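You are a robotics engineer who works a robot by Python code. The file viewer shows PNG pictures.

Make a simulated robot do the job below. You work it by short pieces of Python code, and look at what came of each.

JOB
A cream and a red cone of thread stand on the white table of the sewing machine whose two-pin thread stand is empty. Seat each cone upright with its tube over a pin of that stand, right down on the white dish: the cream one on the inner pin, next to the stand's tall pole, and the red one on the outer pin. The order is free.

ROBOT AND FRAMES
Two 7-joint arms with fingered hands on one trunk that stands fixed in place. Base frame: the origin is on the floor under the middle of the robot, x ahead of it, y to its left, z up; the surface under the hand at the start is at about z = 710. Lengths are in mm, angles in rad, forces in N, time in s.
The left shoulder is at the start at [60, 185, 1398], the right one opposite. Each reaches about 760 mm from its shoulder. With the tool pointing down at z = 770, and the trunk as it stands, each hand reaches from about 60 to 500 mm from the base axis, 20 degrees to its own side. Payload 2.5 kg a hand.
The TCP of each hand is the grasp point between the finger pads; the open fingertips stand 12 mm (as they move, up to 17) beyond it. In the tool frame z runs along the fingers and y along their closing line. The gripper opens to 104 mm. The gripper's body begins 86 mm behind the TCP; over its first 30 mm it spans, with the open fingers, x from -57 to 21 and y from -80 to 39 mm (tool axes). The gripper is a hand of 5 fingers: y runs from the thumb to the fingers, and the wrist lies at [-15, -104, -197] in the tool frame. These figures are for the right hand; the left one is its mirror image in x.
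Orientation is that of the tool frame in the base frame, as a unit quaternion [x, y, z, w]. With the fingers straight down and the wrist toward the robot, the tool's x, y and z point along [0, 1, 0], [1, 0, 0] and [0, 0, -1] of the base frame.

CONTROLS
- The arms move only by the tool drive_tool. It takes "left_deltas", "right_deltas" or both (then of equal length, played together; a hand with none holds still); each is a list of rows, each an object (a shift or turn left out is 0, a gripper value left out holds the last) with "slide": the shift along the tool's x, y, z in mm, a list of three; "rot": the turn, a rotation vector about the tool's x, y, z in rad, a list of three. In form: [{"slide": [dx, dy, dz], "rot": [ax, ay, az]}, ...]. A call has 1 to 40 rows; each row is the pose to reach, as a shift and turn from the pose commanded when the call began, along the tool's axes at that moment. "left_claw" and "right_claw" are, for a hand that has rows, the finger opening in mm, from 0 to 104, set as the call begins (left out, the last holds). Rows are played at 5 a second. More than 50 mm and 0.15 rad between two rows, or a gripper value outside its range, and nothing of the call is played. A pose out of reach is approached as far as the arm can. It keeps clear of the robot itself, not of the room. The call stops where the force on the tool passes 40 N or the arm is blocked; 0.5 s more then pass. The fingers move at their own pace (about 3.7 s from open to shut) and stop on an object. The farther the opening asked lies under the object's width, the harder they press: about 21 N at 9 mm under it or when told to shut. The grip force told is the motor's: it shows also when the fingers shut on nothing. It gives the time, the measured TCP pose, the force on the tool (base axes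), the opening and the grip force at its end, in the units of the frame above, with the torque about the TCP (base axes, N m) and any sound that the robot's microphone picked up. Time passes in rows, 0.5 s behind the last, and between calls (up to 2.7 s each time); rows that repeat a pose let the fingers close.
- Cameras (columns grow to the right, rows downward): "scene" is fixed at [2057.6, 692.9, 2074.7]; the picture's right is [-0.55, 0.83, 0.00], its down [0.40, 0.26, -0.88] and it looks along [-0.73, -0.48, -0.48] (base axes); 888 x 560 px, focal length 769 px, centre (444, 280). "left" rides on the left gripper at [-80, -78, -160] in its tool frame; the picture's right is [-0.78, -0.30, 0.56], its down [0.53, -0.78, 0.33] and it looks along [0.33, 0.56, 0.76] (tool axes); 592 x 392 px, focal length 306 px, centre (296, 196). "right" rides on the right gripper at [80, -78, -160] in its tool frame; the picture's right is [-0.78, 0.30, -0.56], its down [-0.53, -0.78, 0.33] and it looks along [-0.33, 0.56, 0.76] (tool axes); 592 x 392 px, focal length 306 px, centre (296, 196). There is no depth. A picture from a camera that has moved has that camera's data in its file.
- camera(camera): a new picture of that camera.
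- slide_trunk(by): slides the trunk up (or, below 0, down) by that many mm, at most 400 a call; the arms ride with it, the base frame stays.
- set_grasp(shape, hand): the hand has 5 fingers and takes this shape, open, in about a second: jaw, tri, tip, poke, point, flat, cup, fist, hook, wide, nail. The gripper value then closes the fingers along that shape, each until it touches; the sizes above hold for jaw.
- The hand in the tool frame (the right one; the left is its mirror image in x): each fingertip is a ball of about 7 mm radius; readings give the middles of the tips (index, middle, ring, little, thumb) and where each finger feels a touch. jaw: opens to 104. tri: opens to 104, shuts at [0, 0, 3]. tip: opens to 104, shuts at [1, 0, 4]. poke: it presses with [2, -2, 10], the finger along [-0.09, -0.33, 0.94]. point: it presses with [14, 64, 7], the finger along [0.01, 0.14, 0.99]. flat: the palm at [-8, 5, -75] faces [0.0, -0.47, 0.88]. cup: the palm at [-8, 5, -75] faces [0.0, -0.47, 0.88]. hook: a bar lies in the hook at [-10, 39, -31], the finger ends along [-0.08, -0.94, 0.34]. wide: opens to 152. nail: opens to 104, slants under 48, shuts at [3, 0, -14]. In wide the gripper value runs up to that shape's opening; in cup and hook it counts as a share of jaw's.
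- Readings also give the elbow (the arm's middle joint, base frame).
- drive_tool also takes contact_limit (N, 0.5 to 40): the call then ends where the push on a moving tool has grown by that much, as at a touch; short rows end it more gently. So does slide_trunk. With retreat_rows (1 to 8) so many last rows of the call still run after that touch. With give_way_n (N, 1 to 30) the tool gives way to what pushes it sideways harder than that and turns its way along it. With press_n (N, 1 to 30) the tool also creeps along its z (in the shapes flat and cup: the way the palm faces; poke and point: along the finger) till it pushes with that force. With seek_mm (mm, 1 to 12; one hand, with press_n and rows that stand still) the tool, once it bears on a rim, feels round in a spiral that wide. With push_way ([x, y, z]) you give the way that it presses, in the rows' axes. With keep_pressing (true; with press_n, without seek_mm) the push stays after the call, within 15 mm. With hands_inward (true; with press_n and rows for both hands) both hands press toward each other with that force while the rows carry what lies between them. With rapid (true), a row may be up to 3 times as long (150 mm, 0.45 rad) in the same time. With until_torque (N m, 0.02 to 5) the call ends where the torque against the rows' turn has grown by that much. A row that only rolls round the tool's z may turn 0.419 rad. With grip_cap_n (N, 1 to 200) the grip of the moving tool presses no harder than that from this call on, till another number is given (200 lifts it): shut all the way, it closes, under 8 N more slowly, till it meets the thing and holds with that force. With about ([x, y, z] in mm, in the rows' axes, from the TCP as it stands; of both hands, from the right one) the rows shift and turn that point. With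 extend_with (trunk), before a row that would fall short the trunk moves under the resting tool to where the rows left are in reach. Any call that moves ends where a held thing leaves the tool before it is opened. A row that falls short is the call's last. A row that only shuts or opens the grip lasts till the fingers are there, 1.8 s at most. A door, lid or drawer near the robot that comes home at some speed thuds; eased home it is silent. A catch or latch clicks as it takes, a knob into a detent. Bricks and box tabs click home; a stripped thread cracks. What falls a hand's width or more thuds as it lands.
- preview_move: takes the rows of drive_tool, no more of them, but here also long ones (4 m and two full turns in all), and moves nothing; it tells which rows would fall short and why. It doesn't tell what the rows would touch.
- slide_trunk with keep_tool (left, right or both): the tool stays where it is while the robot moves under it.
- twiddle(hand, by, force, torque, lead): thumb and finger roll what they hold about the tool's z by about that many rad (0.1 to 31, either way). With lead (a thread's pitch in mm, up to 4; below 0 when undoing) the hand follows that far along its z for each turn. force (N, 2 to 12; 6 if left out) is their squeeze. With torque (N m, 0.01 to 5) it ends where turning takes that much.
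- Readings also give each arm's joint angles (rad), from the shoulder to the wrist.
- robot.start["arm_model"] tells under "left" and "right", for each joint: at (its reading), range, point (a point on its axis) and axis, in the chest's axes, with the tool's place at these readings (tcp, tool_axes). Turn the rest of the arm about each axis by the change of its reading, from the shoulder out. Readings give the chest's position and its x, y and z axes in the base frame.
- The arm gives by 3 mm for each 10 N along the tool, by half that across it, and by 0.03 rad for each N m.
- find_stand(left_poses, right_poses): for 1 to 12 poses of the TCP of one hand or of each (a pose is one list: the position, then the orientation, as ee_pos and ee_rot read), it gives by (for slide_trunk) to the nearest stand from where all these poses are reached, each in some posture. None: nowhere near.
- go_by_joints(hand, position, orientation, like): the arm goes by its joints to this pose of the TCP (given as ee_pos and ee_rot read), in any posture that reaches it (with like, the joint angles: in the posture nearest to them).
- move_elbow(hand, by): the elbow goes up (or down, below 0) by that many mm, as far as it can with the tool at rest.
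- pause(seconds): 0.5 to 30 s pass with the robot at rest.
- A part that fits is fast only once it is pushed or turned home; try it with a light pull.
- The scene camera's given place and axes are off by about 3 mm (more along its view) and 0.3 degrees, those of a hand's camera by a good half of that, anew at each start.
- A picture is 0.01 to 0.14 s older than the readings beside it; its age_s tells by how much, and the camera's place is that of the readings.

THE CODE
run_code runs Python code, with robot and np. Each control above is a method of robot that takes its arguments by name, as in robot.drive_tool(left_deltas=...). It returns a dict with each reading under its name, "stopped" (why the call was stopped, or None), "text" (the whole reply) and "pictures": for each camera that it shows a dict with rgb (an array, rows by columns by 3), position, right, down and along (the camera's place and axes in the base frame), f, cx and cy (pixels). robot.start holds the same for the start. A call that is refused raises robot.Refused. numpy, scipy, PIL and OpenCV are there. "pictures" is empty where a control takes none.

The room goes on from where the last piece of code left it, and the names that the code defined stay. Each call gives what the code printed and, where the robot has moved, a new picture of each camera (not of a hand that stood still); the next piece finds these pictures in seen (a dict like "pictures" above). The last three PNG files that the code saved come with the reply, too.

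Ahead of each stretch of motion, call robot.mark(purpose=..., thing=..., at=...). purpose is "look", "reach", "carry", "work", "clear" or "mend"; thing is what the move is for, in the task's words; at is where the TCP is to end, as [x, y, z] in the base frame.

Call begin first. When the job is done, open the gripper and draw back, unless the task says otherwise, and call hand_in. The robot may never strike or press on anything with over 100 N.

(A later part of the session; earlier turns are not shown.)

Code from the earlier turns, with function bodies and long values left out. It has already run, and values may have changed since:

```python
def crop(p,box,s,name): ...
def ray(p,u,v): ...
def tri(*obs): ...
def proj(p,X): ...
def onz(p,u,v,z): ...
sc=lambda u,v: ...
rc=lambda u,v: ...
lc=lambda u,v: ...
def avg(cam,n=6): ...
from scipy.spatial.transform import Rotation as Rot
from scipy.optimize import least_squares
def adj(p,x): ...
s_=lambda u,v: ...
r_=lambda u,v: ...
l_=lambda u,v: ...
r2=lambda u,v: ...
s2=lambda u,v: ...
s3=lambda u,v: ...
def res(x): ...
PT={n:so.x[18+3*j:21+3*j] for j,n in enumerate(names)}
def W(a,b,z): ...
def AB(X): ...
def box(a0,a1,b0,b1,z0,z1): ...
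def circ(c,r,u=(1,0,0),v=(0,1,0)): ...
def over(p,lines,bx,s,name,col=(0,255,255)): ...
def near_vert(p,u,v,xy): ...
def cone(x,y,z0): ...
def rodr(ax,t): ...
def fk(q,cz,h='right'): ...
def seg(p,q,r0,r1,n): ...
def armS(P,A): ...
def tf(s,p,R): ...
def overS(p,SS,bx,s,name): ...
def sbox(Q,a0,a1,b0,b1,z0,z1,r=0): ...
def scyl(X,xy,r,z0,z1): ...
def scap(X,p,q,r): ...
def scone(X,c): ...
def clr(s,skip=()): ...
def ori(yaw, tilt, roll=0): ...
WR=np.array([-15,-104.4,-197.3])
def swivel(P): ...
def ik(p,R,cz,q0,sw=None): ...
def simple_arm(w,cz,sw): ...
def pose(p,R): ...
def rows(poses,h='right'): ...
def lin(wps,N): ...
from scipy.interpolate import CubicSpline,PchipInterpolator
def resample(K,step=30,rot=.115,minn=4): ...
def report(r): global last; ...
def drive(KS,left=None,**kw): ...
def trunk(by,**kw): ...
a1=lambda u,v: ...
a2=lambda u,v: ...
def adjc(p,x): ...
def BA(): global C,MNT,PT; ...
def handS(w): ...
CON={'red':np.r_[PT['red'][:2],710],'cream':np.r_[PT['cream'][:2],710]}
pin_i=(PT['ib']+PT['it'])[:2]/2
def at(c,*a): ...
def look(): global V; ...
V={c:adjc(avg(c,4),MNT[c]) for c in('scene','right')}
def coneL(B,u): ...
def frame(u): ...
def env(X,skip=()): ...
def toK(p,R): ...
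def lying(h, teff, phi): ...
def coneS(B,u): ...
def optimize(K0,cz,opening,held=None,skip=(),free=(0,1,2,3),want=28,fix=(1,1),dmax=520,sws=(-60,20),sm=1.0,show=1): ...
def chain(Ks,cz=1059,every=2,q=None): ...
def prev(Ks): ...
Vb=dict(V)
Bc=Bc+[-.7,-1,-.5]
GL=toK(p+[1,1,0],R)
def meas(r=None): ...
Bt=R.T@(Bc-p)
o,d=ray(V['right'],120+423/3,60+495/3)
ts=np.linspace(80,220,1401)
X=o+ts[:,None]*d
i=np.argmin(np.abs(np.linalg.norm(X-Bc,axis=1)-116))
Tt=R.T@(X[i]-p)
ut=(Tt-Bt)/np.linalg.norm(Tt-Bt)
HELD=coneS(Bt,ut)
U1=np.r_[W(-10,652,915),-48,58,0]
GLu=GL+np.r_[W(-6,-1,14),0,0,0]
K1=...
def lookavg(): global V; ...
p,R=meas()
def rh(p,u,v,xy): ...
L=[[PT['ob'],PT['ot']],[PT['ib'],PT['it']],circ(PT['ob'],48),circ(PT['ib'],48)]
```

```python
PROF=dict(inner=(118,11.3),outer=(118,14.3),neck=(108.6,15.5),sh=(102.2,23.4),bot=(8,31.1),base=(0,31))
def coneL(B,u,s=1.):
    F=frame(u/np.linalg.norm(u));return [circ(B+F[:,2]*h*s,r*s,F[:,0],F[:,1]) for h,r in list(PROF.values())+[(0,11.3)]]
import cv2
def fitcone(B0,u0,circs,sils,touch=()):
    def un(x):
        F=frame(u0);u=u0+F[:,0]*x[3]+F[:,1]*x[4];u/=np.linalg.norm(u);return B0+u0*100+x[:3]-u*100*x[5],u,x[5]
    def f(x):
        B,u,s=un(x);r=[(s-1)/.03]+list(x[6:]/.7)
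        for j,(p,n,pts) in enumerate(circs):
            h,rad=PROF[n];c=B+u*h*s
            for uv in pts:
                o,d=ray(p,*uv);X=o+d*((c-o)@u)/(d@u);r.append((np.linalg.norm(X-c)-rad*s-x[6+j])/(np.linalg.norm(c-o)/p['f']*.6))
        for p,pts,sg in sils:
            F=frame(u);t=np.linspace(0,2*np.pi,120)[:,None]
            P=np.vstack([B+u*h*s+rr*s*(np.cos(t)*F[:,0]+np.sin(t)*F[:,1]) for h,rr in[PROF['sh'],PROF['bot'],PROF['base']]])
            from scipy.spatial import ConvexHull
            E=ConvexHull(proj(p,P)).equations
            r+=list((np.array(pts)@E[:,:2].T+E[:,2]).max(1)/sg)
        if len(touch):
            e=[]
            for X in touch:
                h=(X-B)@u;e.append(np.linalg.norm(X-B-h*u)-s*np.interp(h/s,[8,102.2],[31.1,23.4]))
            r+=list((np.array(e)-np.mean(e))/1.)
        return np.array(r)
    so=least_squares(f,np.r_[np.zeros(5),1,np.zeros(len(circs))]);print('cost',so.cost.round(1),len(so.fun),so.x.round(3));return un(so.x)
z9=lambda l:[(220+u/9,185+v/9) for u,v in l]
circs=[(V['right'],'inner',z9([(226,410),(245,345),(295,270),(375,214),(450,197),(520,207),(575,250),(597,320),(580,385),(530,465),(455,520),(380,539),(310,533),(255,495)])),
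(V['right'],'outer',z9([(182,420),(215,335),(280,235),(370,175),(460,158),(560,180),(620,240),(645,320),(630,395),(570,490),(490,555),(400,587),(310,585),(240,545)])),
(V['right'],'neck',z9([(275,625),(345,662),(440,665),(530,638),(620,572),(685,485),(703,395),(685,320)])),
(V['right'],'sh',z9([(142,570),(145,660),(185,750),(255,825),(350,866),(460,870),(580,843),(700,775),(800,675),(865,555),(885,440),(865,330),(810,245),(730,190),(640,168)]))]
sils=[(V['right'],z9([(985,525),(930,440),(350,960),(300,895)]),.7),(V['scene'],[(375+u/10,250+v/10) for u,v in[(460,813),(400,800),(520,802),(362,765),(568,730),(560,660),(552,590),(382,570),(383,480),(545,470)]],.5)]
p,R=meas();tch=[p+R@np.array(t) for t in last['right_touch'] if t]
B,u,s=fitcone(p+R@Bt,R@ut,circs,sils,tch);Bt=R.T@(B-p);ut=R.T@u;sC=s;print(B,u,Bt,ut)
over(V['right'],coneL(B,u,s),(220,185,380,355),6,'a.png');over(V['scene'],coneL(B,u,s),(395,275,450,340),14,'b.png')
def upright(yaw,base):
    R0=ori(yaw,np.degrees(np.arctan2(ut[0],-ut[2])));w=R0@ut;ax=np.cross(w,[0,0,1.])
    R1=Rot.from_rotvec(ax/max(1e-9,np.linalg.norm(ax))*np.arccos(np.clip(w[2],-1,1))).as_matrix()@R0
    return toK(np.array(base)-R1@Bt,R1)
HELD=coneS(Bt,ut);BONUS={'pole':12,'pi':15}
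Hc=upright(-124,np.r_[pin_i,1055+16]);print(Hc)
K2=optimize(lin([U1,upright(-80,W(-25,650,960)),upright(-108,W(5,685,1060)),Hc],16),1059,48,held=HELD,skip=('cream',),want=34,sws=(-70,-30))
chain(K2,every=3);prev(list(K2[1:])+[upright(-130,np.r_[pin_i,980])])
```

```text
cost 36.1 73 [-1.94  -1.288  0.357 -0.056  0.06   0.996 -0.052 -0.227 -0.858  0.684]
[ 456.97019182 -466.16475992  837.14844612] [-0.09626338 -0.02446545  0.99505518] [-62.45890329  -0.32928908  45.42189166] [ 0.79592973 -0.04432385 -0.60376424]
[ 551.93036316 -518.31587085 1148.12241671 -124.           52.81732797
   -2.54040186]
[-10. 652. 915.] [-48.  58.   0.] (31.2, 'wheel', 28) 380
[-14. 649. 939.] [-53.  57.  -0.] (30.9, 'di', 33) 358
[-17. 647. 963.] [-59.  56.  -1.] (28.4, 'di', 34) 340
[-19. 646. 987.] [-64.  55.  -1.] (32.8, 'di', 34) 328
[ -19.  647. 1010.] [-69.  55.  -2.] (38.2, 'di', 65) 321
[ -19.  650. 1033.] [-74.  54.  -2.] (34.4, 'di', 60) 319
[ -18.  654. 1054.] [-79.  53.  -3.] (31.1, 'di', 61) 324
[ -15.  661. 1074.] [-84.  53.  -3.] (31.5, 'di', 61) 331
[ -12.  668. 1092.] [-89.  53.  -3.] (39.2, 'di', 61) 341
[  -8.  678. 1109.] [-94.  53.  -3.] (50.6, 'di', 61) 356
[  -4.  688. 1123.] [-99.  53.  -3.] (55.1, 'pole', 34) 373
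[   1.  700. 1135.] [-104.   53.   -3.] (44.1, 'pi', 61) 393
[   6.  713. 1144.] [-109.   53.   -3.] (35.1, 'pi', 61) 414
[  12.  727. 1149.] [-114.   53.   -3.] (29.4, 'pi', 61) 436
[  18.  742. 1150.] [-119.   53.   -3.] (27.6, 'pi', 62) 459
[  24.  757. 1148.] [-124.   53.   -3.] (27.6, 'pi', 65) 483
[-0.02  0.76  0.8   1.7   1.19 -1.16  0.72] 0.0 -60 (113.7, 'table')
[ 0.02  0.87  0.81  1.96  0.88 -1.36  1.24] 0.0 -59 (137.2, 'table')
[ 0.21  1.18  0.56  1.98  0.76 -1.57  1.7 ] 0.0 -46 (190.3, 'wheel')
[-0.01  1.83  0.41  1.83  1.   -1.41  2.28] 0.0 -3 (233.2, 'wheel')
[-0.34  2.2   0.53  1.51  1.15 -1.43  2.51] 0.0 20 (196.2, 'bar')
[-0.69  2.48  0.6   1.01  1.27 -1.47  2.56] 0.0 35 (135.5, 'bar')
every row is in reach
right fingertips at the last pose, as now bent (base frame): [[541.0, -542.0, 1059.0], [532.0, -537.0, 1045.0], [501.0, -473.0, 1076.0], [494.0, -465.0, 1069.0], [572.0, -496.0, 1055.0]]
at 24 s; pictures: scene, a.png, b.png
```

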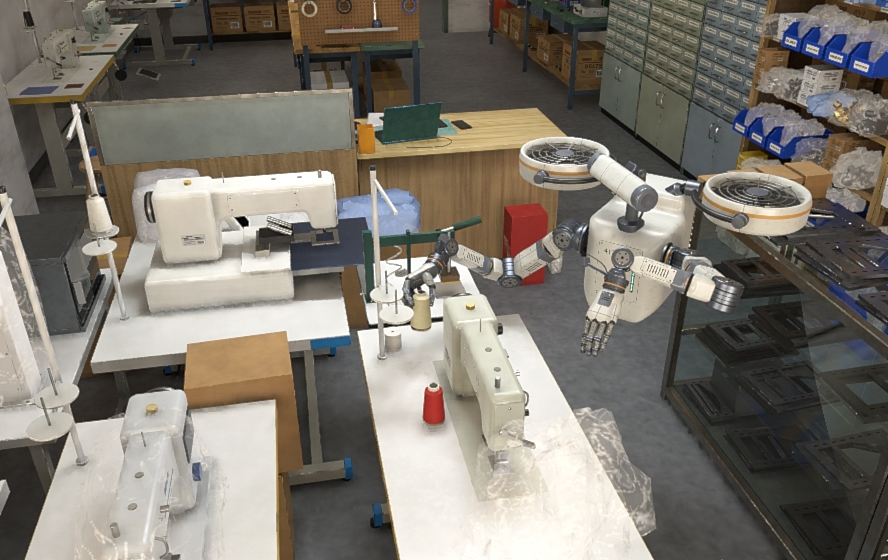

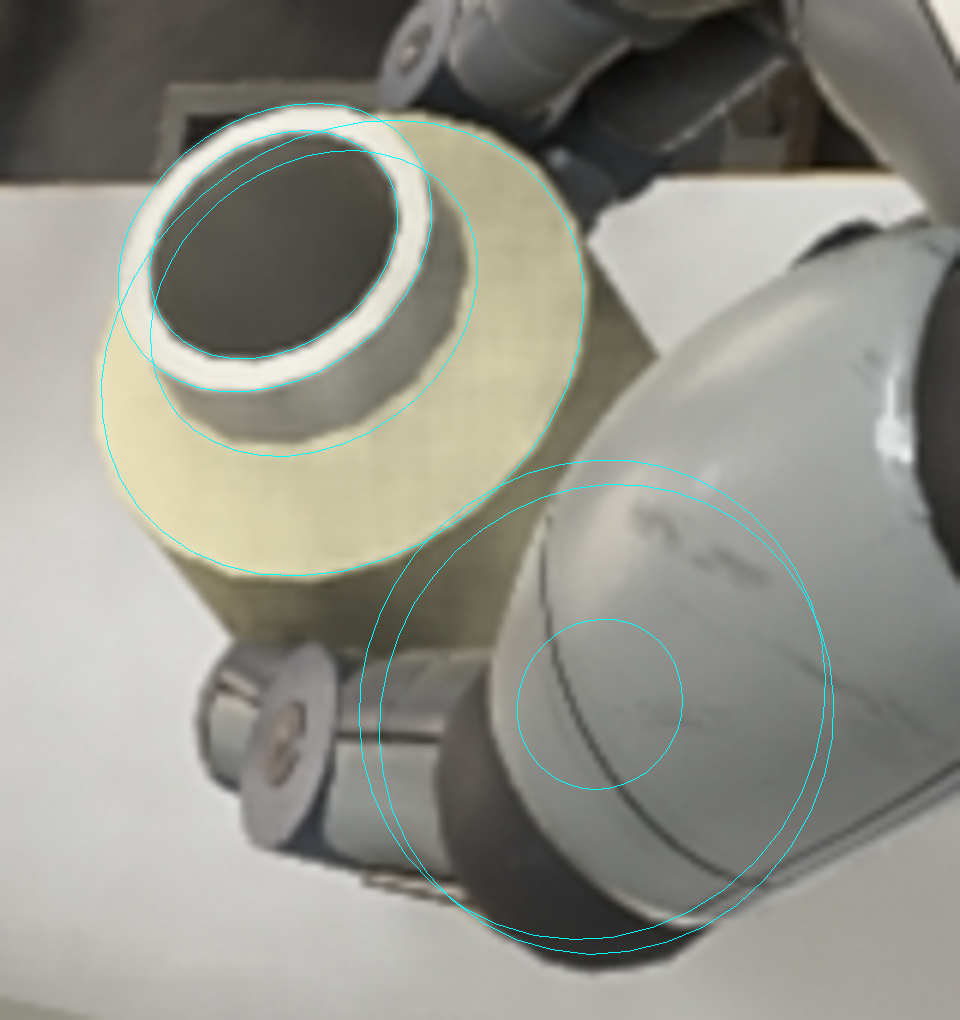

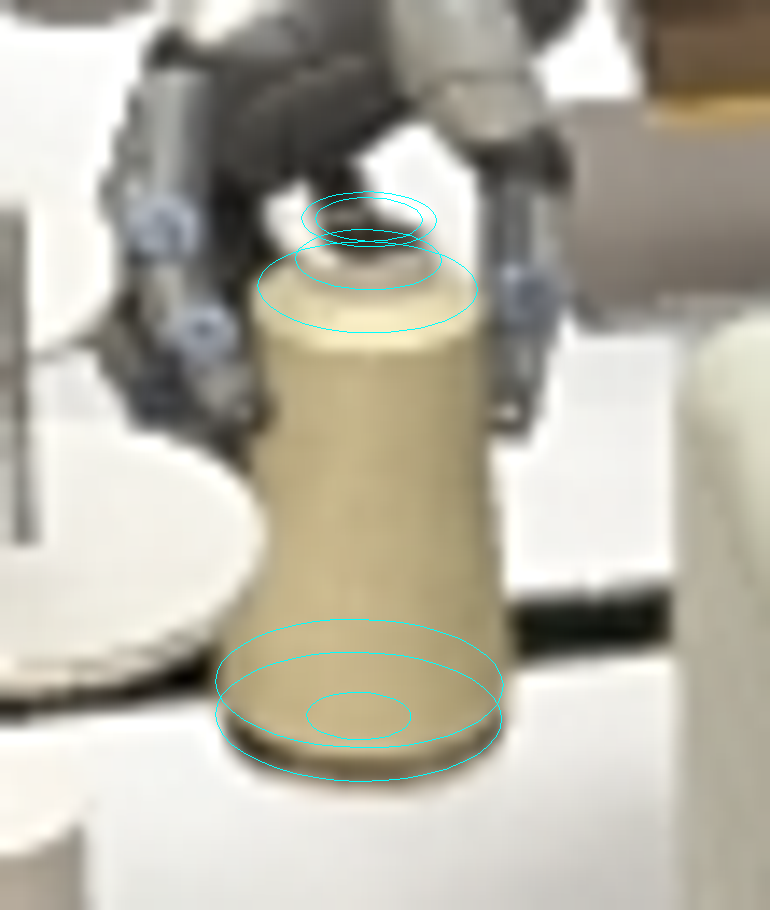

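```python
BONUS={};pu,Ru=meas();circs_u,sils_u=circs,sils
r=drive(resample(K2,step=26,rot=.105))
lookavg();p,R=meas();print(p+R@Bt,R@ut,pin_i);L=coneL(p+R@Bt,R@ut)+[[PT['ob'],PT['ot']],[PT['ib'],PT['it']]]
over(V['right'],L,(220,185,380,355),6,'a.png');over(V['scene'],L,(350,205,430,305),11,'b.png');crop(V['scene'],(350,205,430,305),11,'c.png')
```

```text
t 27.7 stopped None pos [551.2, -518.4, 1146.6] cmd [ 551.9 -518.3 1148.1] roterr [-0.004 -0.001 -0.001]
 F [-0.5, -0.9, -1.2] T [-0.03, 0.0, -0.02] w 38.2 gf 19.8 tips [[9.3, 23.9, 4.6], [-9.0, 25.6, 4.2], [-24.9, -5.3, -66.4], [-37.0, -6.0, -70.6], [0.8, -31.8, 2.7]]
 q [-0.702, 2.454, 0.66, 1.025, 1.216, -1.494, 2.562] elbow [210.1, -348.2, 1210.2] sw 31 d 482 chest [0.5, 0.2, 1059.2] left [420.2, 72.1, 960.9]
  {'right_touch': [[6.9, 20.5, 1.4], [-9.2, 22.0, 4.3], None, None, [0.2, -26.4, 3.3]], "right joints allow a turn about the tool's z of": [0.349, -1.396]}
[ 552.07783756 -514.74217904 1069.46232425] [-0.00087599  0.00418875  0.99999084] [ 552.73532472 -514.33389266]
at 28 s; pictures: scene, right, a.png, b.png, c.png
```

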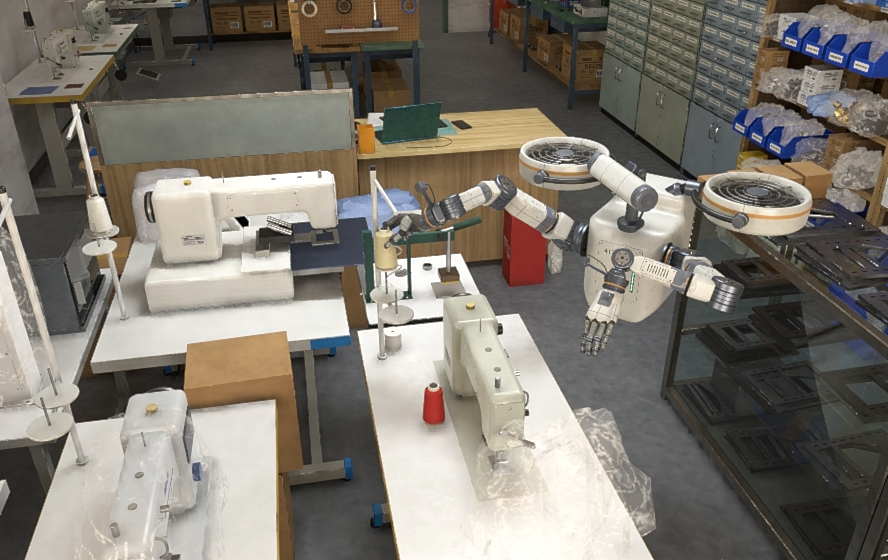

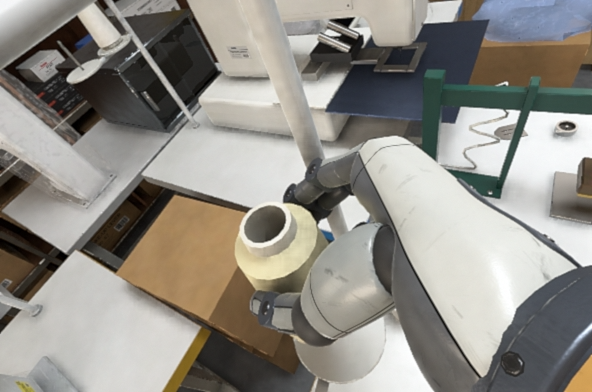

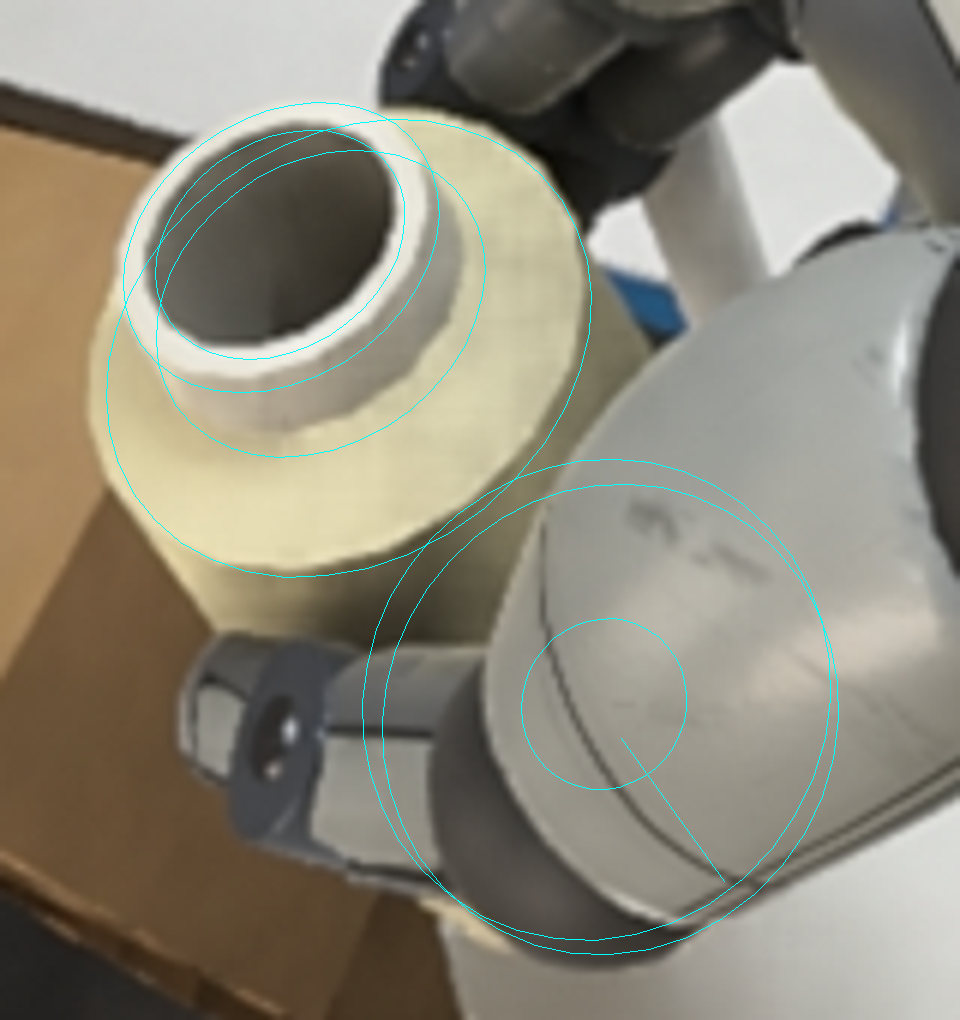

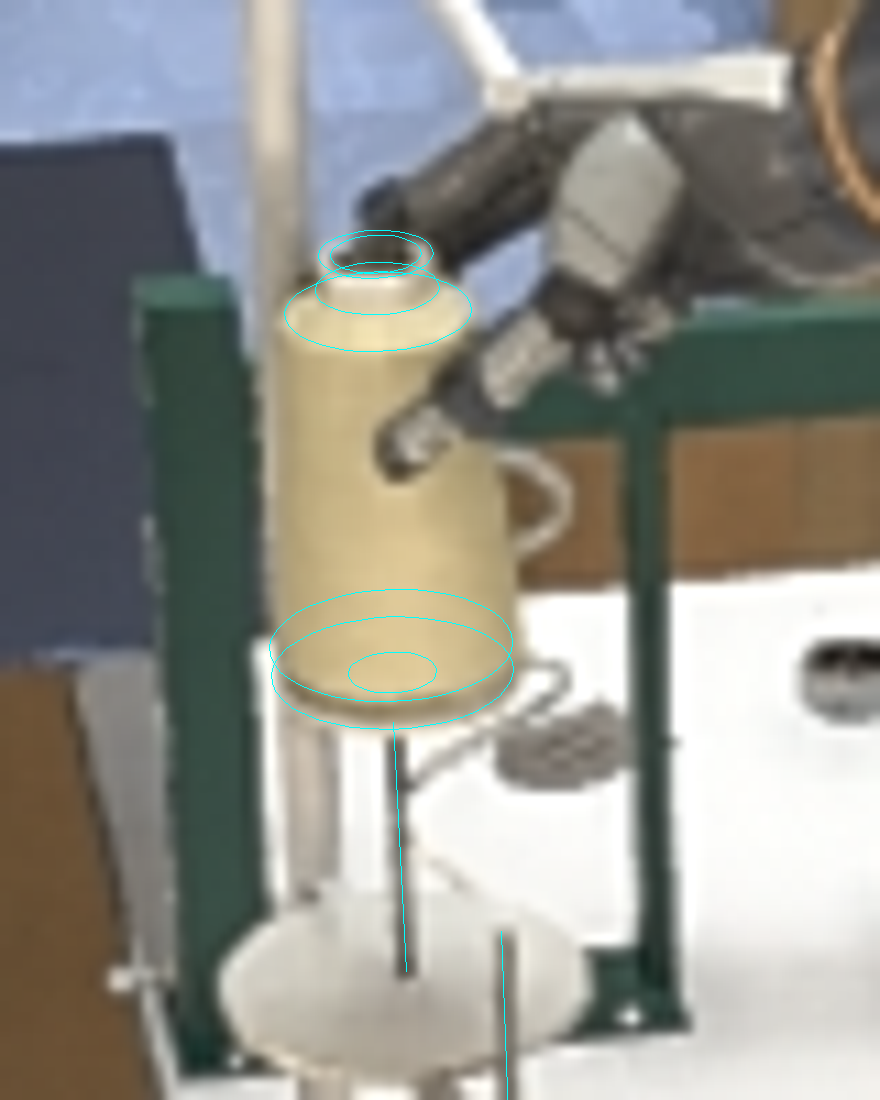

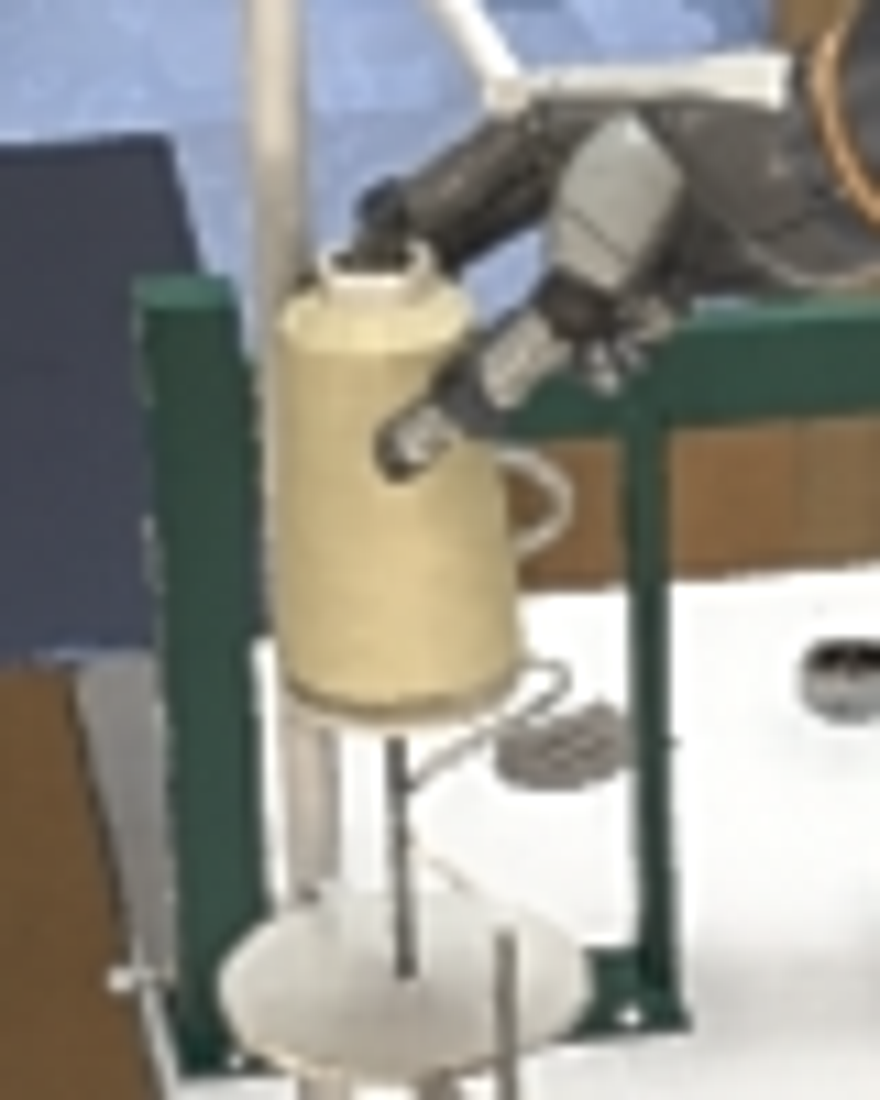

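```python
p,R=meas();rt=np.array(V['scene']['right'])
B=p+R@Bt+1.6*rt;T=p+R@(Bt+118*ut)-1.0*rt;Bt=R.T@(B-p);ut=R.T@(T-B)/np.linalg.norm(T-B)
D1=upright(-125,np.r_[pin_i+[.5,0],1060]);D2=upright(-130,np.r_[pin_i+[.5,0],976]);print(Hc,D1,D2)
KD=np.vstack([(Hc+D1)/2,lin([D1,D2],15)])
r=drive(KD,contact_limit=4)
lookavg();p,R=meas();print(p+R@Bt,R@ut,pin_i);L=coneL(p+R@Bt,R@ut)+[[PT['ob'],PT['ot']],[PT['ib'],PT['it']]]
over(V['right'],L,(220,185,380,355),6,'a.png');crop(V['scene'],(350,235,430,335),11,'c.png')
```

```text
[ 551.93036316 -518.31587085 1148.12241671 -124.           52.81732797
   -2.54040186] [ 552.30359199 -518.21645153 1137.19987104 -125.           53.98706553
   -2.06375444] [ 551.96875022 -518.12047136 1053.19987104 -130.           53.98706553
   -2.06375444]
t 32.0 stopped stopped in row 16 (right hand): the force on the tool changed by as much as was asked; the commanded pose now lies on the row's line, as far along as the tool got pos [552.1, -518.9, 1060.9] cmd [ 552.1 -518.9 1060.9] roterr [0. 0. 0.]
 F [0.3, -0.7, 1.3] T [-0.05, 0.04, 0.06] w 38.2 gf 18.7 tips [[9.3, 22.9, 4.4], [-9.0, 25.6, 4.2], [-24.9, -5.3, -66.4], [-37.0, -6.0, -70.6], [1.1, -31.7, 3.4]]
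 q [-0.86, 2.396, 0.682, 1.162, 1.114, -1.539, 2.848] elbow [224.4, -359.5, 1181.7] sw 32 d 465 chest [0.7, 0.1, 1057.0] left [420.1, 72.3, 960.7]
  {'right_touch': [[6.8, 19.9, 1.8], [-8.6, 22.2, 4.7], None, None, [-0.2, -27.0, 2.5]], "right joints allow a turn about the tool's z of": [0.524, -1.92], 'stopped in row 16 (right hand)': "the force on the tool changed by as much as was asked; the commanded pose now lies on the row's line, as far along as the tool got"}
[ 553.24469728 -514.93274621  983.70729929] [ 0.00149276 -0.00231177  0.99999621] [ 552.73532472 -514.33389266]
at 32 s; pictures: scene, right, a.png, c.png
```

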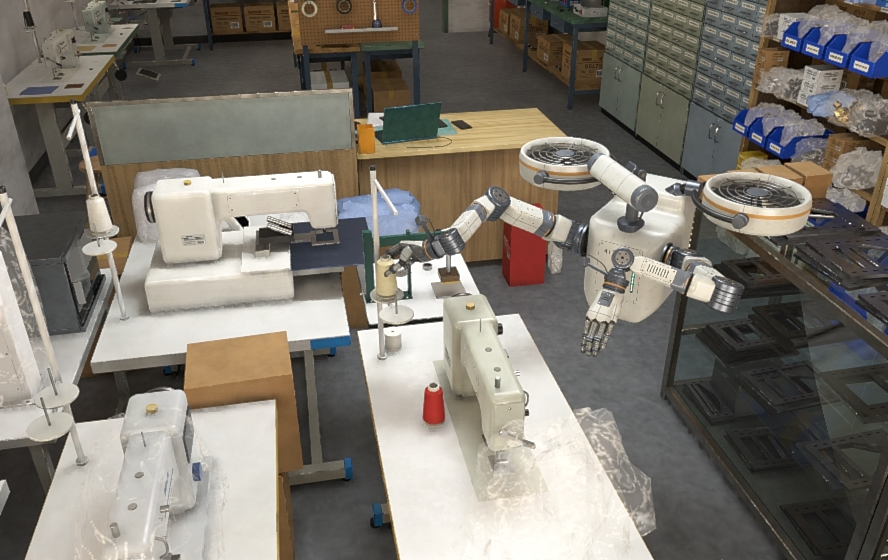

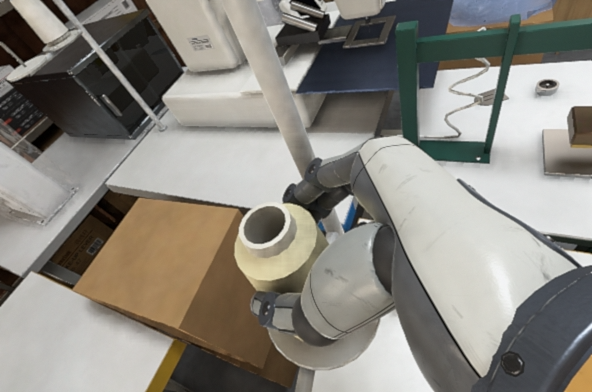

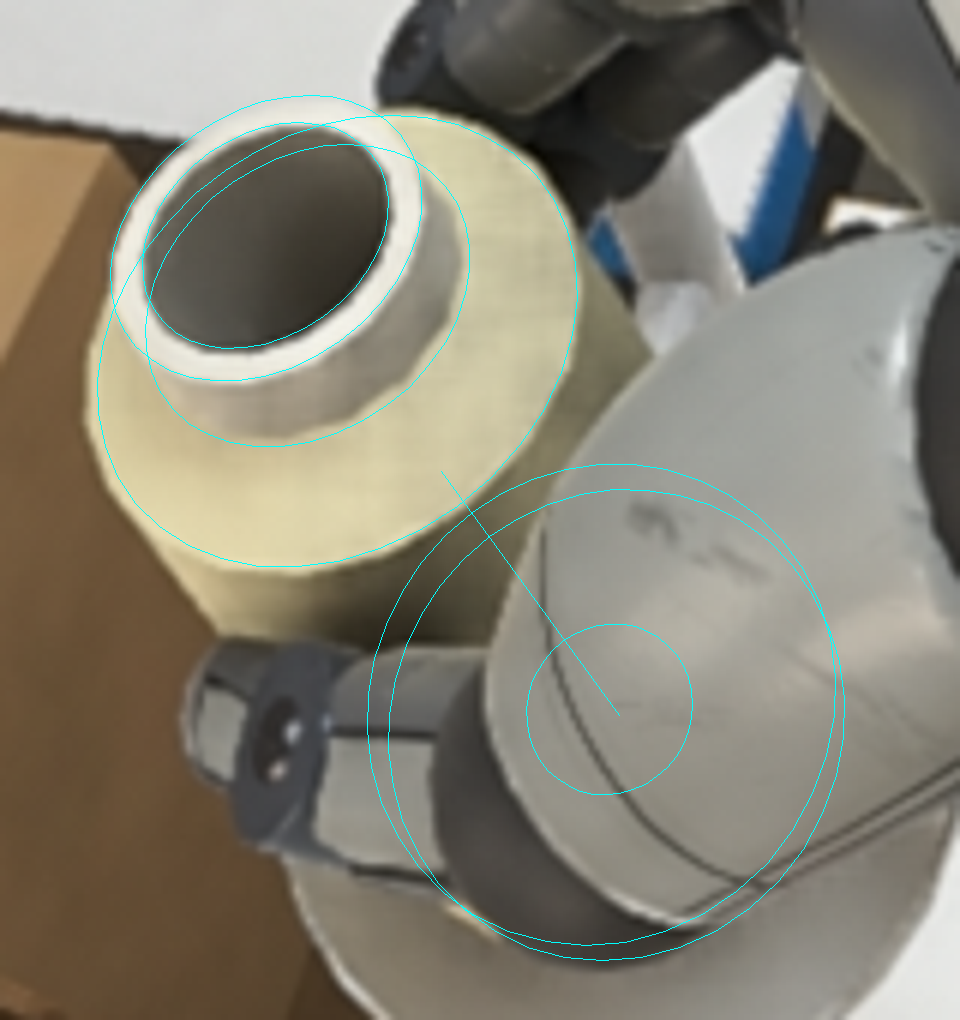

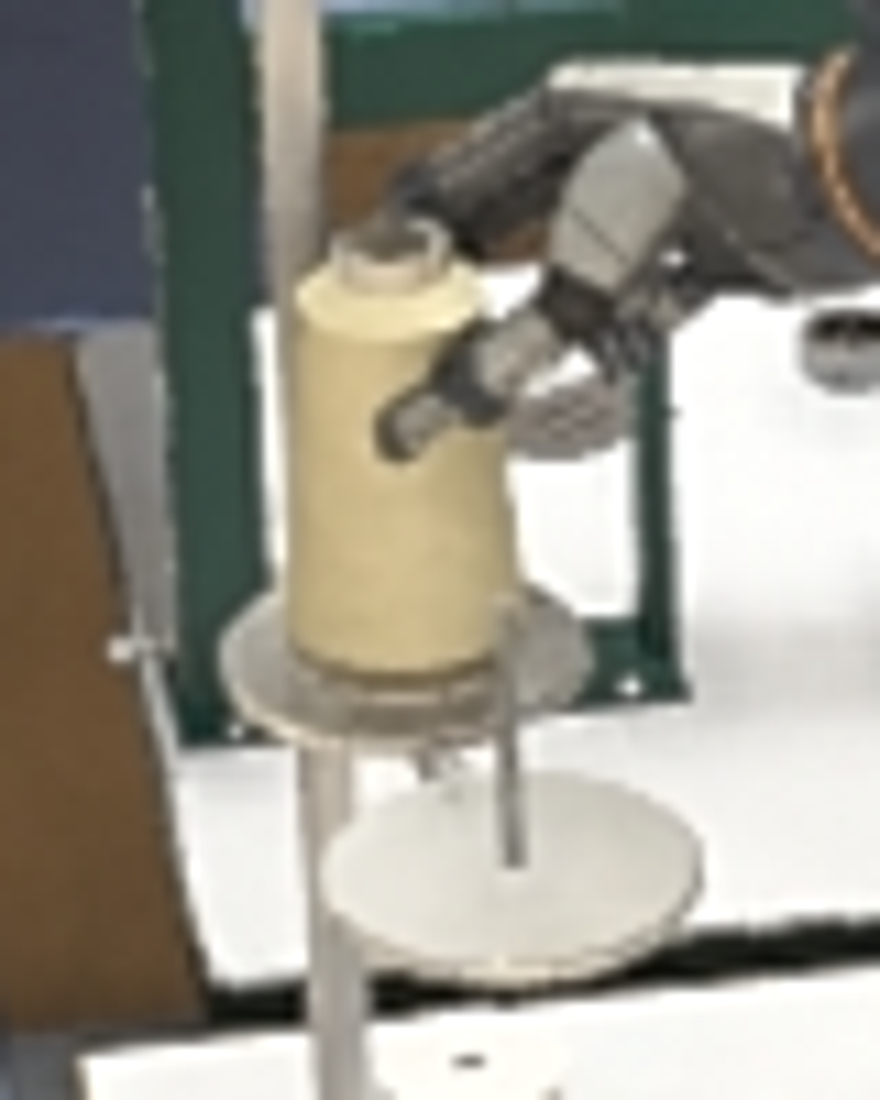

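```python
LY={};CON['cream']=np.r_[pin_i,980];CON['red']=np.r_[673.6,-271.0,709]
def fullS(q,cz,w=80,held=None):
    p,R,P,A=fk(q,cz);hs=np.vstack(list(handS(w))+([held] if held is not None else []));return np.vstack([tf(hs,p,R),armS(P,A)])
HS=np.vstack(list(handS(74))+[np.r_[WR,38][None]])
out=[]
for roll in(-12,-9,-6,-3,0):
  for yaw in range(-56,0,2):
    for tilt in range(-2,26,2):
        k=at(np.r_[CON['red'][:2],804-abs(roll)*.3],yaw,tilt,roll);R=ori(*k[3:]);w=k[:3]+R@WR
        a,d=simple_arm(w,1058,40)
        if d>527.5:continue
        out.append((clr(np.vstack([tf(HS,k[:3],R),a]),('red',)),yaw,tilt,roll,round(d,1),AB(w).round()))
out.sort(key=lambda o:-o[0][0])
for o in out[:10]:print(o)
for o in [o for o in out if o[4]<=524][:6]:print('524',o)
for o in [o for o in out if o[4]<=521][:4]:print('521',o)
o=out[0];k=at(np.r_[CON['red'][:2],803],*o[1:4])
for sw in(0,20,40):
    q,e=ik(k[:3],ori(*k[3:]),1058,np.array([1.6,.3,-2.2,.5,2.2,-.9,.3]),sw=sw);s=fullS(q,1058,74);d=env(s[:,:3]);print(sw,q.round(2),round(e,1),{n:(round(float((v-s[:,3]).min())),int((v-s[:,3]).argmin())) for n,v in d.items() if (v-s[:,3]).min()<40})
```

```text
((17.2, 'col', 0), -28, 10, -6, np.float64(527.0), array([ 213.,  603., 1007.]))
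((16.4, 'marm', 0), -30, 10, -6, np.float64(526.3), array([ 215.,  600., 1007.]))
((16.0, 'col', 0), -38, 14, -9, np.float64(527.5), array([ 213.,  603., 1006.]))
((15.8, 'marm', 0), -40, 14, -9, np.float64(526.8), array([ 215.,  601., 1006.]))
((15.4, 'gold', 59), -24, 12, -6, np.float64(527.2), array([ 202.,  610., 1005.]))
((14.6, 'marm', 0), -32, 10, -6, np.float64(525.8), array([ 218.,  598., 1007.]))
((14.5, 'col', 0), -26, 12, -6, np.float64(526.0), array([ 204.,  607., 1005.]))
((14.0, 'marm', 0), -42, 14, -9, np.float64(526.3), array([ 218.,  598., 1006.]))
((13.9, 'col', 0), -28, 12, -6, np.float64(524.9), array([ 206.,  604., 1005.]))
((13.5, 'gold', 60), -22, 14, -6, np.float64(527.4), array([ 194.,  615., 1003.]))
524 ((13.4, 'col', 0), -30, 12, -6, np.float64(524.0), array([ 209.,  602., 1005.]))
524 ((13.2, 'col', 0), -32, 12, -6, np.float64(523.2), array([ 211.,  599., 1005.]))
524 ((12.9, 'marm', 0), -34, 12, -6, np.float64(522.5), array([ 213.,  597., 1005.]))
524 ((12.4, 'col', 0), -16, 10, -3, np.float64(523.6), array([ 196.,  610., 1003.]))
524 ((11.7, 'marm', 20), -24, 8, -3, np.float64(520.4), array([ 211.,  596., 1005.]))
524 ((11.4, 'col', 0), -16, 12, -3, np.float64(523.3), array([ 190.,  613., 1002.]))
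521 ((11.7, 'marm', 20), -24, 8, -3, np.float64(520.4), array([ 211.,  596., 1005.]))
521 ((10.5, 'marm', 0), -26, 8, -3, np.float64(519.8), array([ 214.,  593., 1005.]))
521 ((10.4, 'col', 0), -20, 10, -3, np.float64(521.0), array([ 200.,  604., 1003.]))
521 ((9.8, 'col', 0), -22, 10, -3, np.float64(519.8), array([ 202.,  601., 1003.]))
0 [ 1.47  0.38 -1.55  0.42  1.38 -0.94  0.66] 0.0 {'col': (18, 0), 'marm': (19, 0), 'gold': (9, 63), 'mpin': (32, 67), 'red': (7, 44)}
20 [ 1.55  0.37 -1.92  0.42  1.71 -0.86  0.66] 0.0 {'col': (18, 0), 'marm': (19, 0), 'gold': (17, 64), 'mpin': (32, 67), 'red': (7, 44)}
40 [ 1.61  0.33 -2.29  0.42  2.08 -0.79  0.63] 0.0 {'col': (18, 0), 'marm': (19, 0), 'gold': (24, 64), 'mpin': (32, 67), 'red': (7, 44)}
at 32 s; pictures: none, as the robot has not moved
```

```python
Gr=at(np.r_[CON['red'][:2],802.5],-28,11.5,-5)
Ar=np.r_[W(268,632,1035),-32,18,0]
BONUS={'red':14}
KR=optimize(lin([Ar,Gr+[0,0,45,0,0,0],Gr],14),1058,76,free=range(6),want=28,sws=(30,),dmax=522.5)
BONUS={}
qb,e=ik(Ar[:3],ori(*Ar[3:]),1058,np.array([1.9,.4,-2.2,.8,2.2,-.9,.6]),sw=33);print(qb.round(2),e)
chain(KR,1058,every=3,q=qb)
Kn=toK(*meas())
def jl(qa,qb,show=True):
    o=[];pa=fk(qa,1058)[0];pb=fk(qb,1058)[0]
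    for t in np.linspace(0,1,21):
        q=qa+(qb-qa)*t;p,R,P,A=fk(q,1058);c=clr(fullS(q,1058,76));o.append((c[0],scap(p[None],pa,pb,0)[0],p[2]))
        if show and round(t*20)%2==0:print('  ',AB(p).round(),toK(p,R)[3:].round(),c,P[3].round())
    o=np.array(o);return o[:,0].min(),o[:,1].max().round(),(o[:,2].min()-min(pa[2],pb[2])).round()
for e_ in[np.r_[W(25,640,1110),-105,50,0],np.r_[W(20,590,1080),-80,45,0],np.r_[W(40,560,1060),-60,35,0]]:
    KK=lin([Kn,Kn+np.r_[W(2,-50,25),2,0,0],e_],12)
    qa=chain(KK,1058,every=20);print(jl(qa,qb))
```

```text
[ 268.  632. 1035.] [-32.  18.   0.] (59.7, 'mpin', 28) 483
[ 270.  637. 1018.] [-32.  17.  -1.] (56.6, 'marm', 28) 486
[ 272.  641. 1002.] [-31.  16.  -2.] (44.2, 'marm', 28) 490
[274. 645. 985.] [-31.  16.  -2.] (34.0, 'marm', 28) 495
[276. 649. 968.] [-31.  15.  -3.] (27.3, 'marm', 28) 499
[278. 653. 951.] [-30.  14.  -4.] (25.9, 'marm', 28) 503
[280. 657. 934.] [-30.  14.  -5.] (28.9, 'marm', 28) 508
[281. 660. 916.] [-30.  13.  -5.] (32.0, 'marm', 28) 511
[283. 662. 899.] [-29.  13.  -6.] (34.7, 'marm', 28) 515
[284. 664. 881.] [-29.  12.  -6.] (37.0, 'marm', 28) 518
[285. 666. 863.] [-29.  12.  -6.] (38.9, 'marm', 28) 520
[285. 667. 844.] [-28.  12.  -6.] (33.3, 'red', 40) 522
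[285. 668. 825.] [-28.  11.  -6.] (23.7, 'col', 1) 523
[284. 668. 806.] [-28.  12.  -5.] (11.9, 'col', 0) 522
[ 2.25  0.55 -2.33  1.02  1.9  -0.97  1.01] 4.4658042634139357e-13
[ 2.21  0.54 -2.33  0.98  1.91 -0.96  0.99] 0.0 33 (160.9, 'bar')
[ 2.06  0.5  -2.31  0.86  1.94 -0.93  0.9 ] 0.0 35 (134.8, 'mpin')
[ 1.91  0.45 -2.28  0.7   1.98 -0.91  0.8 ] 0.0 35 (94.3, 'mpin')
[ 1.76  0.4  -2.25  0.57  2.   -0.86  0.72] 0.0 36 (56.5, 'mpin')
[ 1.63  0.38 -2.26  0.53  2.   -0.74  0.71] 0.0 38 (17.7, 'marm')
[-0.32  2.05  0.67  1.88  1.06 -1.68  2.59] 0.0 12 (224.9, 'col')
   [  25.  640. 1110.] [-105.   50.    0.] (65.6, 'cream', 34) [ 118. -419. 1182.]
   [ -42.  661. 1061.] [-109.   42.   -8.] (68.7, 'pole', 34) [  85. -438. 1151.]
   [-69. 666. 996.] [-109.   34.  -18.] (67.3, 'di', 28) [  70. -450. 1111.]
   [-50. 659. 932.] [-104.   28.  -29.] (62.3, 'wheel', 28) [  76. -455. 1070.]
   [  5. 645. 883.] [-95.  26. -38.] (25.2, 'col', 28) [ 100. -452. 1038.]
   [ 77. 624. 858.] [-81.  28. -43.] (-7.5, 'col', 28) [ 138. -442. 1020.]
   [150. 600. 855.] [-64.  32. -44.] (-35.2, 'col', 28) [ 181. -425. 1023.]
   [210. 583. 870.] [-50.  34. -39.] (-37.4, 'marm', 28) [ 221. -402. 1046.]
   [251. 580. 901.] [-41.  31. -29.] (-44.4, 'marm', 28) [ 250. -376. 1087.]
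   [271. 598. 952.] [-35.  26. -16.] (-3.3, 'marm', 28) [ 262. -346. 1140.]
   [ 268.  632. 1035.] [-32.  18.   0.] (59.7, 'mpin', 28) [ 253. -315. 1197.]
(np.float64(-44.4), np.float64(227.0), np.float64(-181.0))
[-0.1   1.61  0.71  2.13  1.04 -1.65  2.07] 0.0 -17 (232.7, 'col')
   [  20.  590. 1080.] [-80.  45.  -0.] (93.4, 'cream', 34) [  77. -454. 1081.]
   [  23.  601. 1028.] [-77.  41. -11.] (66.4, 'di', 34) [  79. -455. 1052.]
   [ 50. 599. 980.] [-71.  39. -21.] (26.7, 'col', 28) [  94. -452. 1025.]
   [ 95. 587. 944.] [-62.  40. -29.] (-20.5, 'col', 45) [ 120. -444. 1006.]
   [149. 566. 920.] [-51.  41. -34.] (-42.2, 'col', 51) [ 153. -432.  998.]
   [202. 542. 908.] [-41.  42. -36.] (-56.2, 'col', 51) [ 189. -417. 1004.]
   [246. 524. 904.] [-33.  41. -35.] (-38.5, 'marm', 44) [ 222. -399. 1024.]
   [276. 519. 908.] [-29.  37. -31.] (-47.8, 'marm', 45) [ 249. -379. 1057.]
   [291. 536. 924.] [-28.  31. -23.] (-29.2, 'marm', 45) [ 264. -358. 1099.]
   [290. 577. 962.] [-29.  24. -13.] (4.9, 'marm', 28) [ 266. -336. 1147.]
   [ 268.  632. 1035.] [-32.  18.   0.] (59.7, 'mpin', 28) [ 253. -315. 1197.]
(np.float64(-56.2), np.float64(172.0), np.float64(-131.0))
[-0.11  1.58  0.75  2.1   1.24 -1.58  1.69] 0.0 -21 (239.4, 'wheel')
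   [  40.  560. 1060.] [-60.  35.   0.] (90.5, 'col', 28) [  76. -455. 1072.]
   [  46.  571. 1020.] [-58.  37. -11.] (47.7, 'col', 40) [  80. -455. 1044.]
   [ 72. 571. 982.] [-52.  40. -20.] (8.1, 'col', 40) [  96. -450. 1018.]
   [115. 561. 953.] [-45.  44. -27.] (-25.3, 'col', 50) [ 123. -442. 1001.]
   [165. 544. 933.] [-36.  47. -32.] (-44.1, 'col', 51) [ 156. -430.  995.]
   [215. 524. 921.] [-28.  47. -33.] (-45.9, 'col', 51) [ 192. -415. 1002.]
   [256. 509. 915.] [-23.  45. -33.] (-50.2, 'marm', 45) [ 225. -397. 1023.]
   [284. 508. 916.] [-22.  39. -29.] (-50.8, 'marm', 51) [ 251. -377. 1057.]
   [297. 529. 928.] [-23.  32. -23.] (-31.2, 'marm', 45) [ 265. -357. 1099.]
   [293. 573. 964.] [-27.  24. -13.] (6.5, 'marm', 28) [ 266. -336. 1147.]
   [ 268.  632. 1035.] [-32.  18.   0.] (59.7, 'mpin', 28) [ 253. -315. 1197.]
(np.float64(-52.7), np.float64(173.0), np.float64(-120.0))
at 32 s; pictures: none, as the robot has not moved
```

```python
def spl(wps,N):
    wps=np.array(wps,float);t=np.r_[0,np.cumsum(np.sqrt(np.linalg.norm(np.diff(wps*[1,1,1,3,3,3],axis=0),axis=1)))]
    return CubicSpline(t,wps,bc_type='natural')(np.linspace(0,t[-1],N))
p,R=meas();back=-R[:,2].copy();back[2]=0;back/=np.linalg.norm(back);print(AB(back))
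for mid in[np.r_[W(20,585,1045),-72,48,0],np.r_[W(10,590,1020),-68,50,0]]:
    KK=spl([Kn,Kn+np.r_[back*45+[0,0,10],3,0,0],np.r_[W(20,635,1062),-102,52,0],mid,np.r_[W(130,600,1062),-45,32,0],Ar+[0,0,10,0,0,0]],60)
    q=np.array(last['right_joint angles'])
    for i,k in enumerate(KK):
        q,e=ik(k[:3],ori(*k[3:]),1058,q);_,_,P,A=fk(q,1058)
        if i%4==3:print(AB(k[:3]).round(),k[3:].round(),q.round(2),round(e,1),round(swivel(P)),clr(fullS(q,1058,72)),P[3].round())
    prev(resample(KK))
```

```text
[-0.11557602 -0.99329864  0.        ]
[  21.  741. 1066.] [-130.   54.   -2.] [-0.8   2.37  0.68  1.27  1.11 -1.59  2.88] 0.0 31 (6.7, 'cream', 28) [ 216. -365. 1187.]
[  18.  717. 1070.] [-128.   54.   -2.] [-0.71  2.31  0.66  1.43  1.09 -1.64  2.91] 0.0 28 (20.4, 'cream', 28) [ 196. -376. 1193.]
[  19.  692. 1071.] [-122.   53.   -2.] [-0.6   2.22  0.65  1.63  1.05 -1.67  2.9 ] 0.0 25 (33.7, 'cream', 34) [ 171. -392. 1192.]
[  21.  665. 1069.] [-114.   53.   -1.] [-0.47  2.1   0.62  1.84  0.99 -1.66  2.83] 0.0 19 (46.8, 'cream', 34) [ 141. -412. 1181.]
[  20.  639. 1063.] [-104.   52.   -0.] [-0.33  1.93  0.58  2.03  0.91 -1.64  2.69] 0.0 9 (61.7, 'cream', 34) [ 109. -434. 1151.]
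[  16.  615. 1055.] [-93.  51.   0.] [-0.18  1.67  0.58  2.17  0.83 -1.64  2.43] 0.0 -7 (77.1, 'cream', 34) [  83. -453. 1092.]
[  13.  597. 1048.] [-83.  50.   0.] [-0.13  1.42  0.68  2.24  0.82 -1.64  2.11] 0.0 -24 (80.4, 'col', 28) [  72. -454. 1028.]
[  19.  585. 1045.] [-72.  48.   0.] [-0.11  1.33  0.76  2.23  0.92 -1.59  1.87] 0.0 -32 (77.4, 'col', 28) [  69. -450. 1004.]
[  40.  583. 1048.] [-63.  44.  -0.] [-0.1   1.41  0.72  2.14  1.07 -1.49  1.73] 0.0 -28 (78.5, 'col', 28) [  72. -453. 1025.]
[  72.  587. 1054.] [-55.  40.  -0.] [-0.15  1.63  0.65  1.99  1.25 -1.31  1.65] 0.0 -15 (77.0, 'gold', 28) [  80. -454. 1082.]
[ 110.  595. 1060.] [-48.  34.  -0.] [-0.3   1.88  0.66  1.82  1.44 -1.13  1.54] 0.0 1 (78.2, 'gold', 28) [ 103. -438. 1143.]
[ 151.  605. 1062.] [-42.  30.   0.] [-0.47  2.09  0.72  1.63  1.59 -1.04  1.4 ] 0.0 13 (78.5, 'do', 40) [ 139. -413. 1180.]
[ 190.  614. 1059.] [-38.  25.   0.] [-0.62  2.26  0.78  1.44  1.7  -1.    1.27] 0.0 20 (77.7, 'do', 40) [ 178. -385. 1198.]
[ 229.  623. 1053.] [-35.  22.   0.] [-0.76  2.42  0.83  1.24  1.78 -0.99  1.15] 0.0 26 (66.0, 'mpin', 28) [ 216. -353. 1202.]
[ 268.  632. 1045.] [-32.  18.  -0.] [-0.95  2.56  0.99  0.99  1.77 -1.06  1.01] 0.0 24 (67.0, 'mpin', 28) [ 256. -320. 1186.]
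every row is in reach
right fingertips at the last pose, as now bent (base frame): [[659.0, -261.0, 1043.0], [652.0, -278.0, 1038.0], [607.0, -292.0, 1099.0], [599.0, -303.0, 1099.0], [607.0, -240.0, 1041.0]]
[  21.  740. 1065.] [-130.   54.   -2.] [-0.8   2.36  0.68  1.27  1.11 -1.59  2.88] 0.0 31 (6.5, 'cream', 28) [ 215. -365. 1187.]
[  18.  717. 1070.] [-128.   54.   -2.] [-0.71  2.31  0.66  1.44  1.09 -1.64  2.91] 0.0 28 (21.0, 'cream', 28) [ 195. -377. 1193.]
[  20.  690. 1073.] [-122.   53.   -2.] [-0.59  2.22  0.65  1.64  1.05 -1.67  2.9 ] 0.0 25 (34.5, 'cream', 34) [ 170. -392. 1193.]
[  22.  662. 1071.] [-113.   53.   -1.] [-0.47  2.1   0.62  1.84  1.   -1.67  2.82] 0.0 19 (48.4, 'cream', 34) [ 140. -412. 1182.]
[  20.  636. 1063.] [-103.   52.   -0.] [-0.32  1.91  0.58  2.04  0.91 -1.64  2.67] 0.0 8 (63.3, 'cream', 34) [ 107. -436. 1147.]
[  13.  615. 1047.] [-91.  52.   0.] [-0.18  1.57  0.6   2.2   0.77 -1.64  2.35] 0.0 -12 (76.5, 'cream', 34) [  78. -455. 1065.]
[   6.  600. 1030.] [-79.  52.   0.] [-0.19  1.26  0.76  2.27  0.76 -1.57  1.97] 0.0 -32 (64.6, 'col', 28) [  61. -446.  986.]
[   9.  591. 1020.] [-69.  50.   0.] [-0.21  1.15  0.85  2.24  0.88 -1.49  1.71] 0.0 -39 (57.2, 'col', 28) [  53. -438.  961.]
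[  29.  588. 1025.] [-60.  46.  -0.] [-0.18  1.25  0.81  2.14  1.04 -1.43  1.59] 0.0 -35 (57.7, 'col', 28) [  61. -446.  985.]
[  64.  590. 1040.] [-53.  41.  -0.] [-0.18  1.51  0.7   2.01  1.21 -1.3   1.57] 0.0 -21 (68.1, 'gold', 28) [  74. -455. 1052.]
[ 106.  596. 1056.] [-48.  35.  -0.] [-0.31  1.83  0.69  1.83  1.41 -1.14  1.53] 0.0 -2 (74.0, 'gold', 28) [ 100. -442. 1132.]
[ 149.  604. 1065.] [-43.  30.   0.] [-0.47  2.08  0.74  1.64  1.57 -1.06  1.42] 0.0 11 (81.1, 'do', 40) [ 138. -415. 1178.]
[ 190.  613. 1064.] [-39.  25.   0.] [-0.62  2.26  0.8   1.44  1.68 -1.03  1.29] 0.0 20 (81.9, 'do', 40) [ 178. -384. 1198.]
[ 229.  622. 1056.] [-35.  21.   0.] [-0.77  2.42  0.85  1.24  1.77 -1.02  1.16] 0.0 25 (67.5, 'mpin', 28) [ 217. -353. 1202.]
[ 268.  632. 1045.] [-32.  18.  -0.] [-0.95  2.56  0.99  0.99  1.77 -1.06  1.01] 0.0 24 (67.0, 'mpin', 28) [ 256. -320. 1186.]
every row is in reach
right fingertips at the last pose, as now bent (base frame): [[659.0, -261.0, 1043.0], [652.0, -278.0, 1038.0], [607.0, -292.0, 1099.0], [599.0, -303.0, 1099.0], [607.0, -240.0, 1041.0]]
at 32 s; pictures: scene
```

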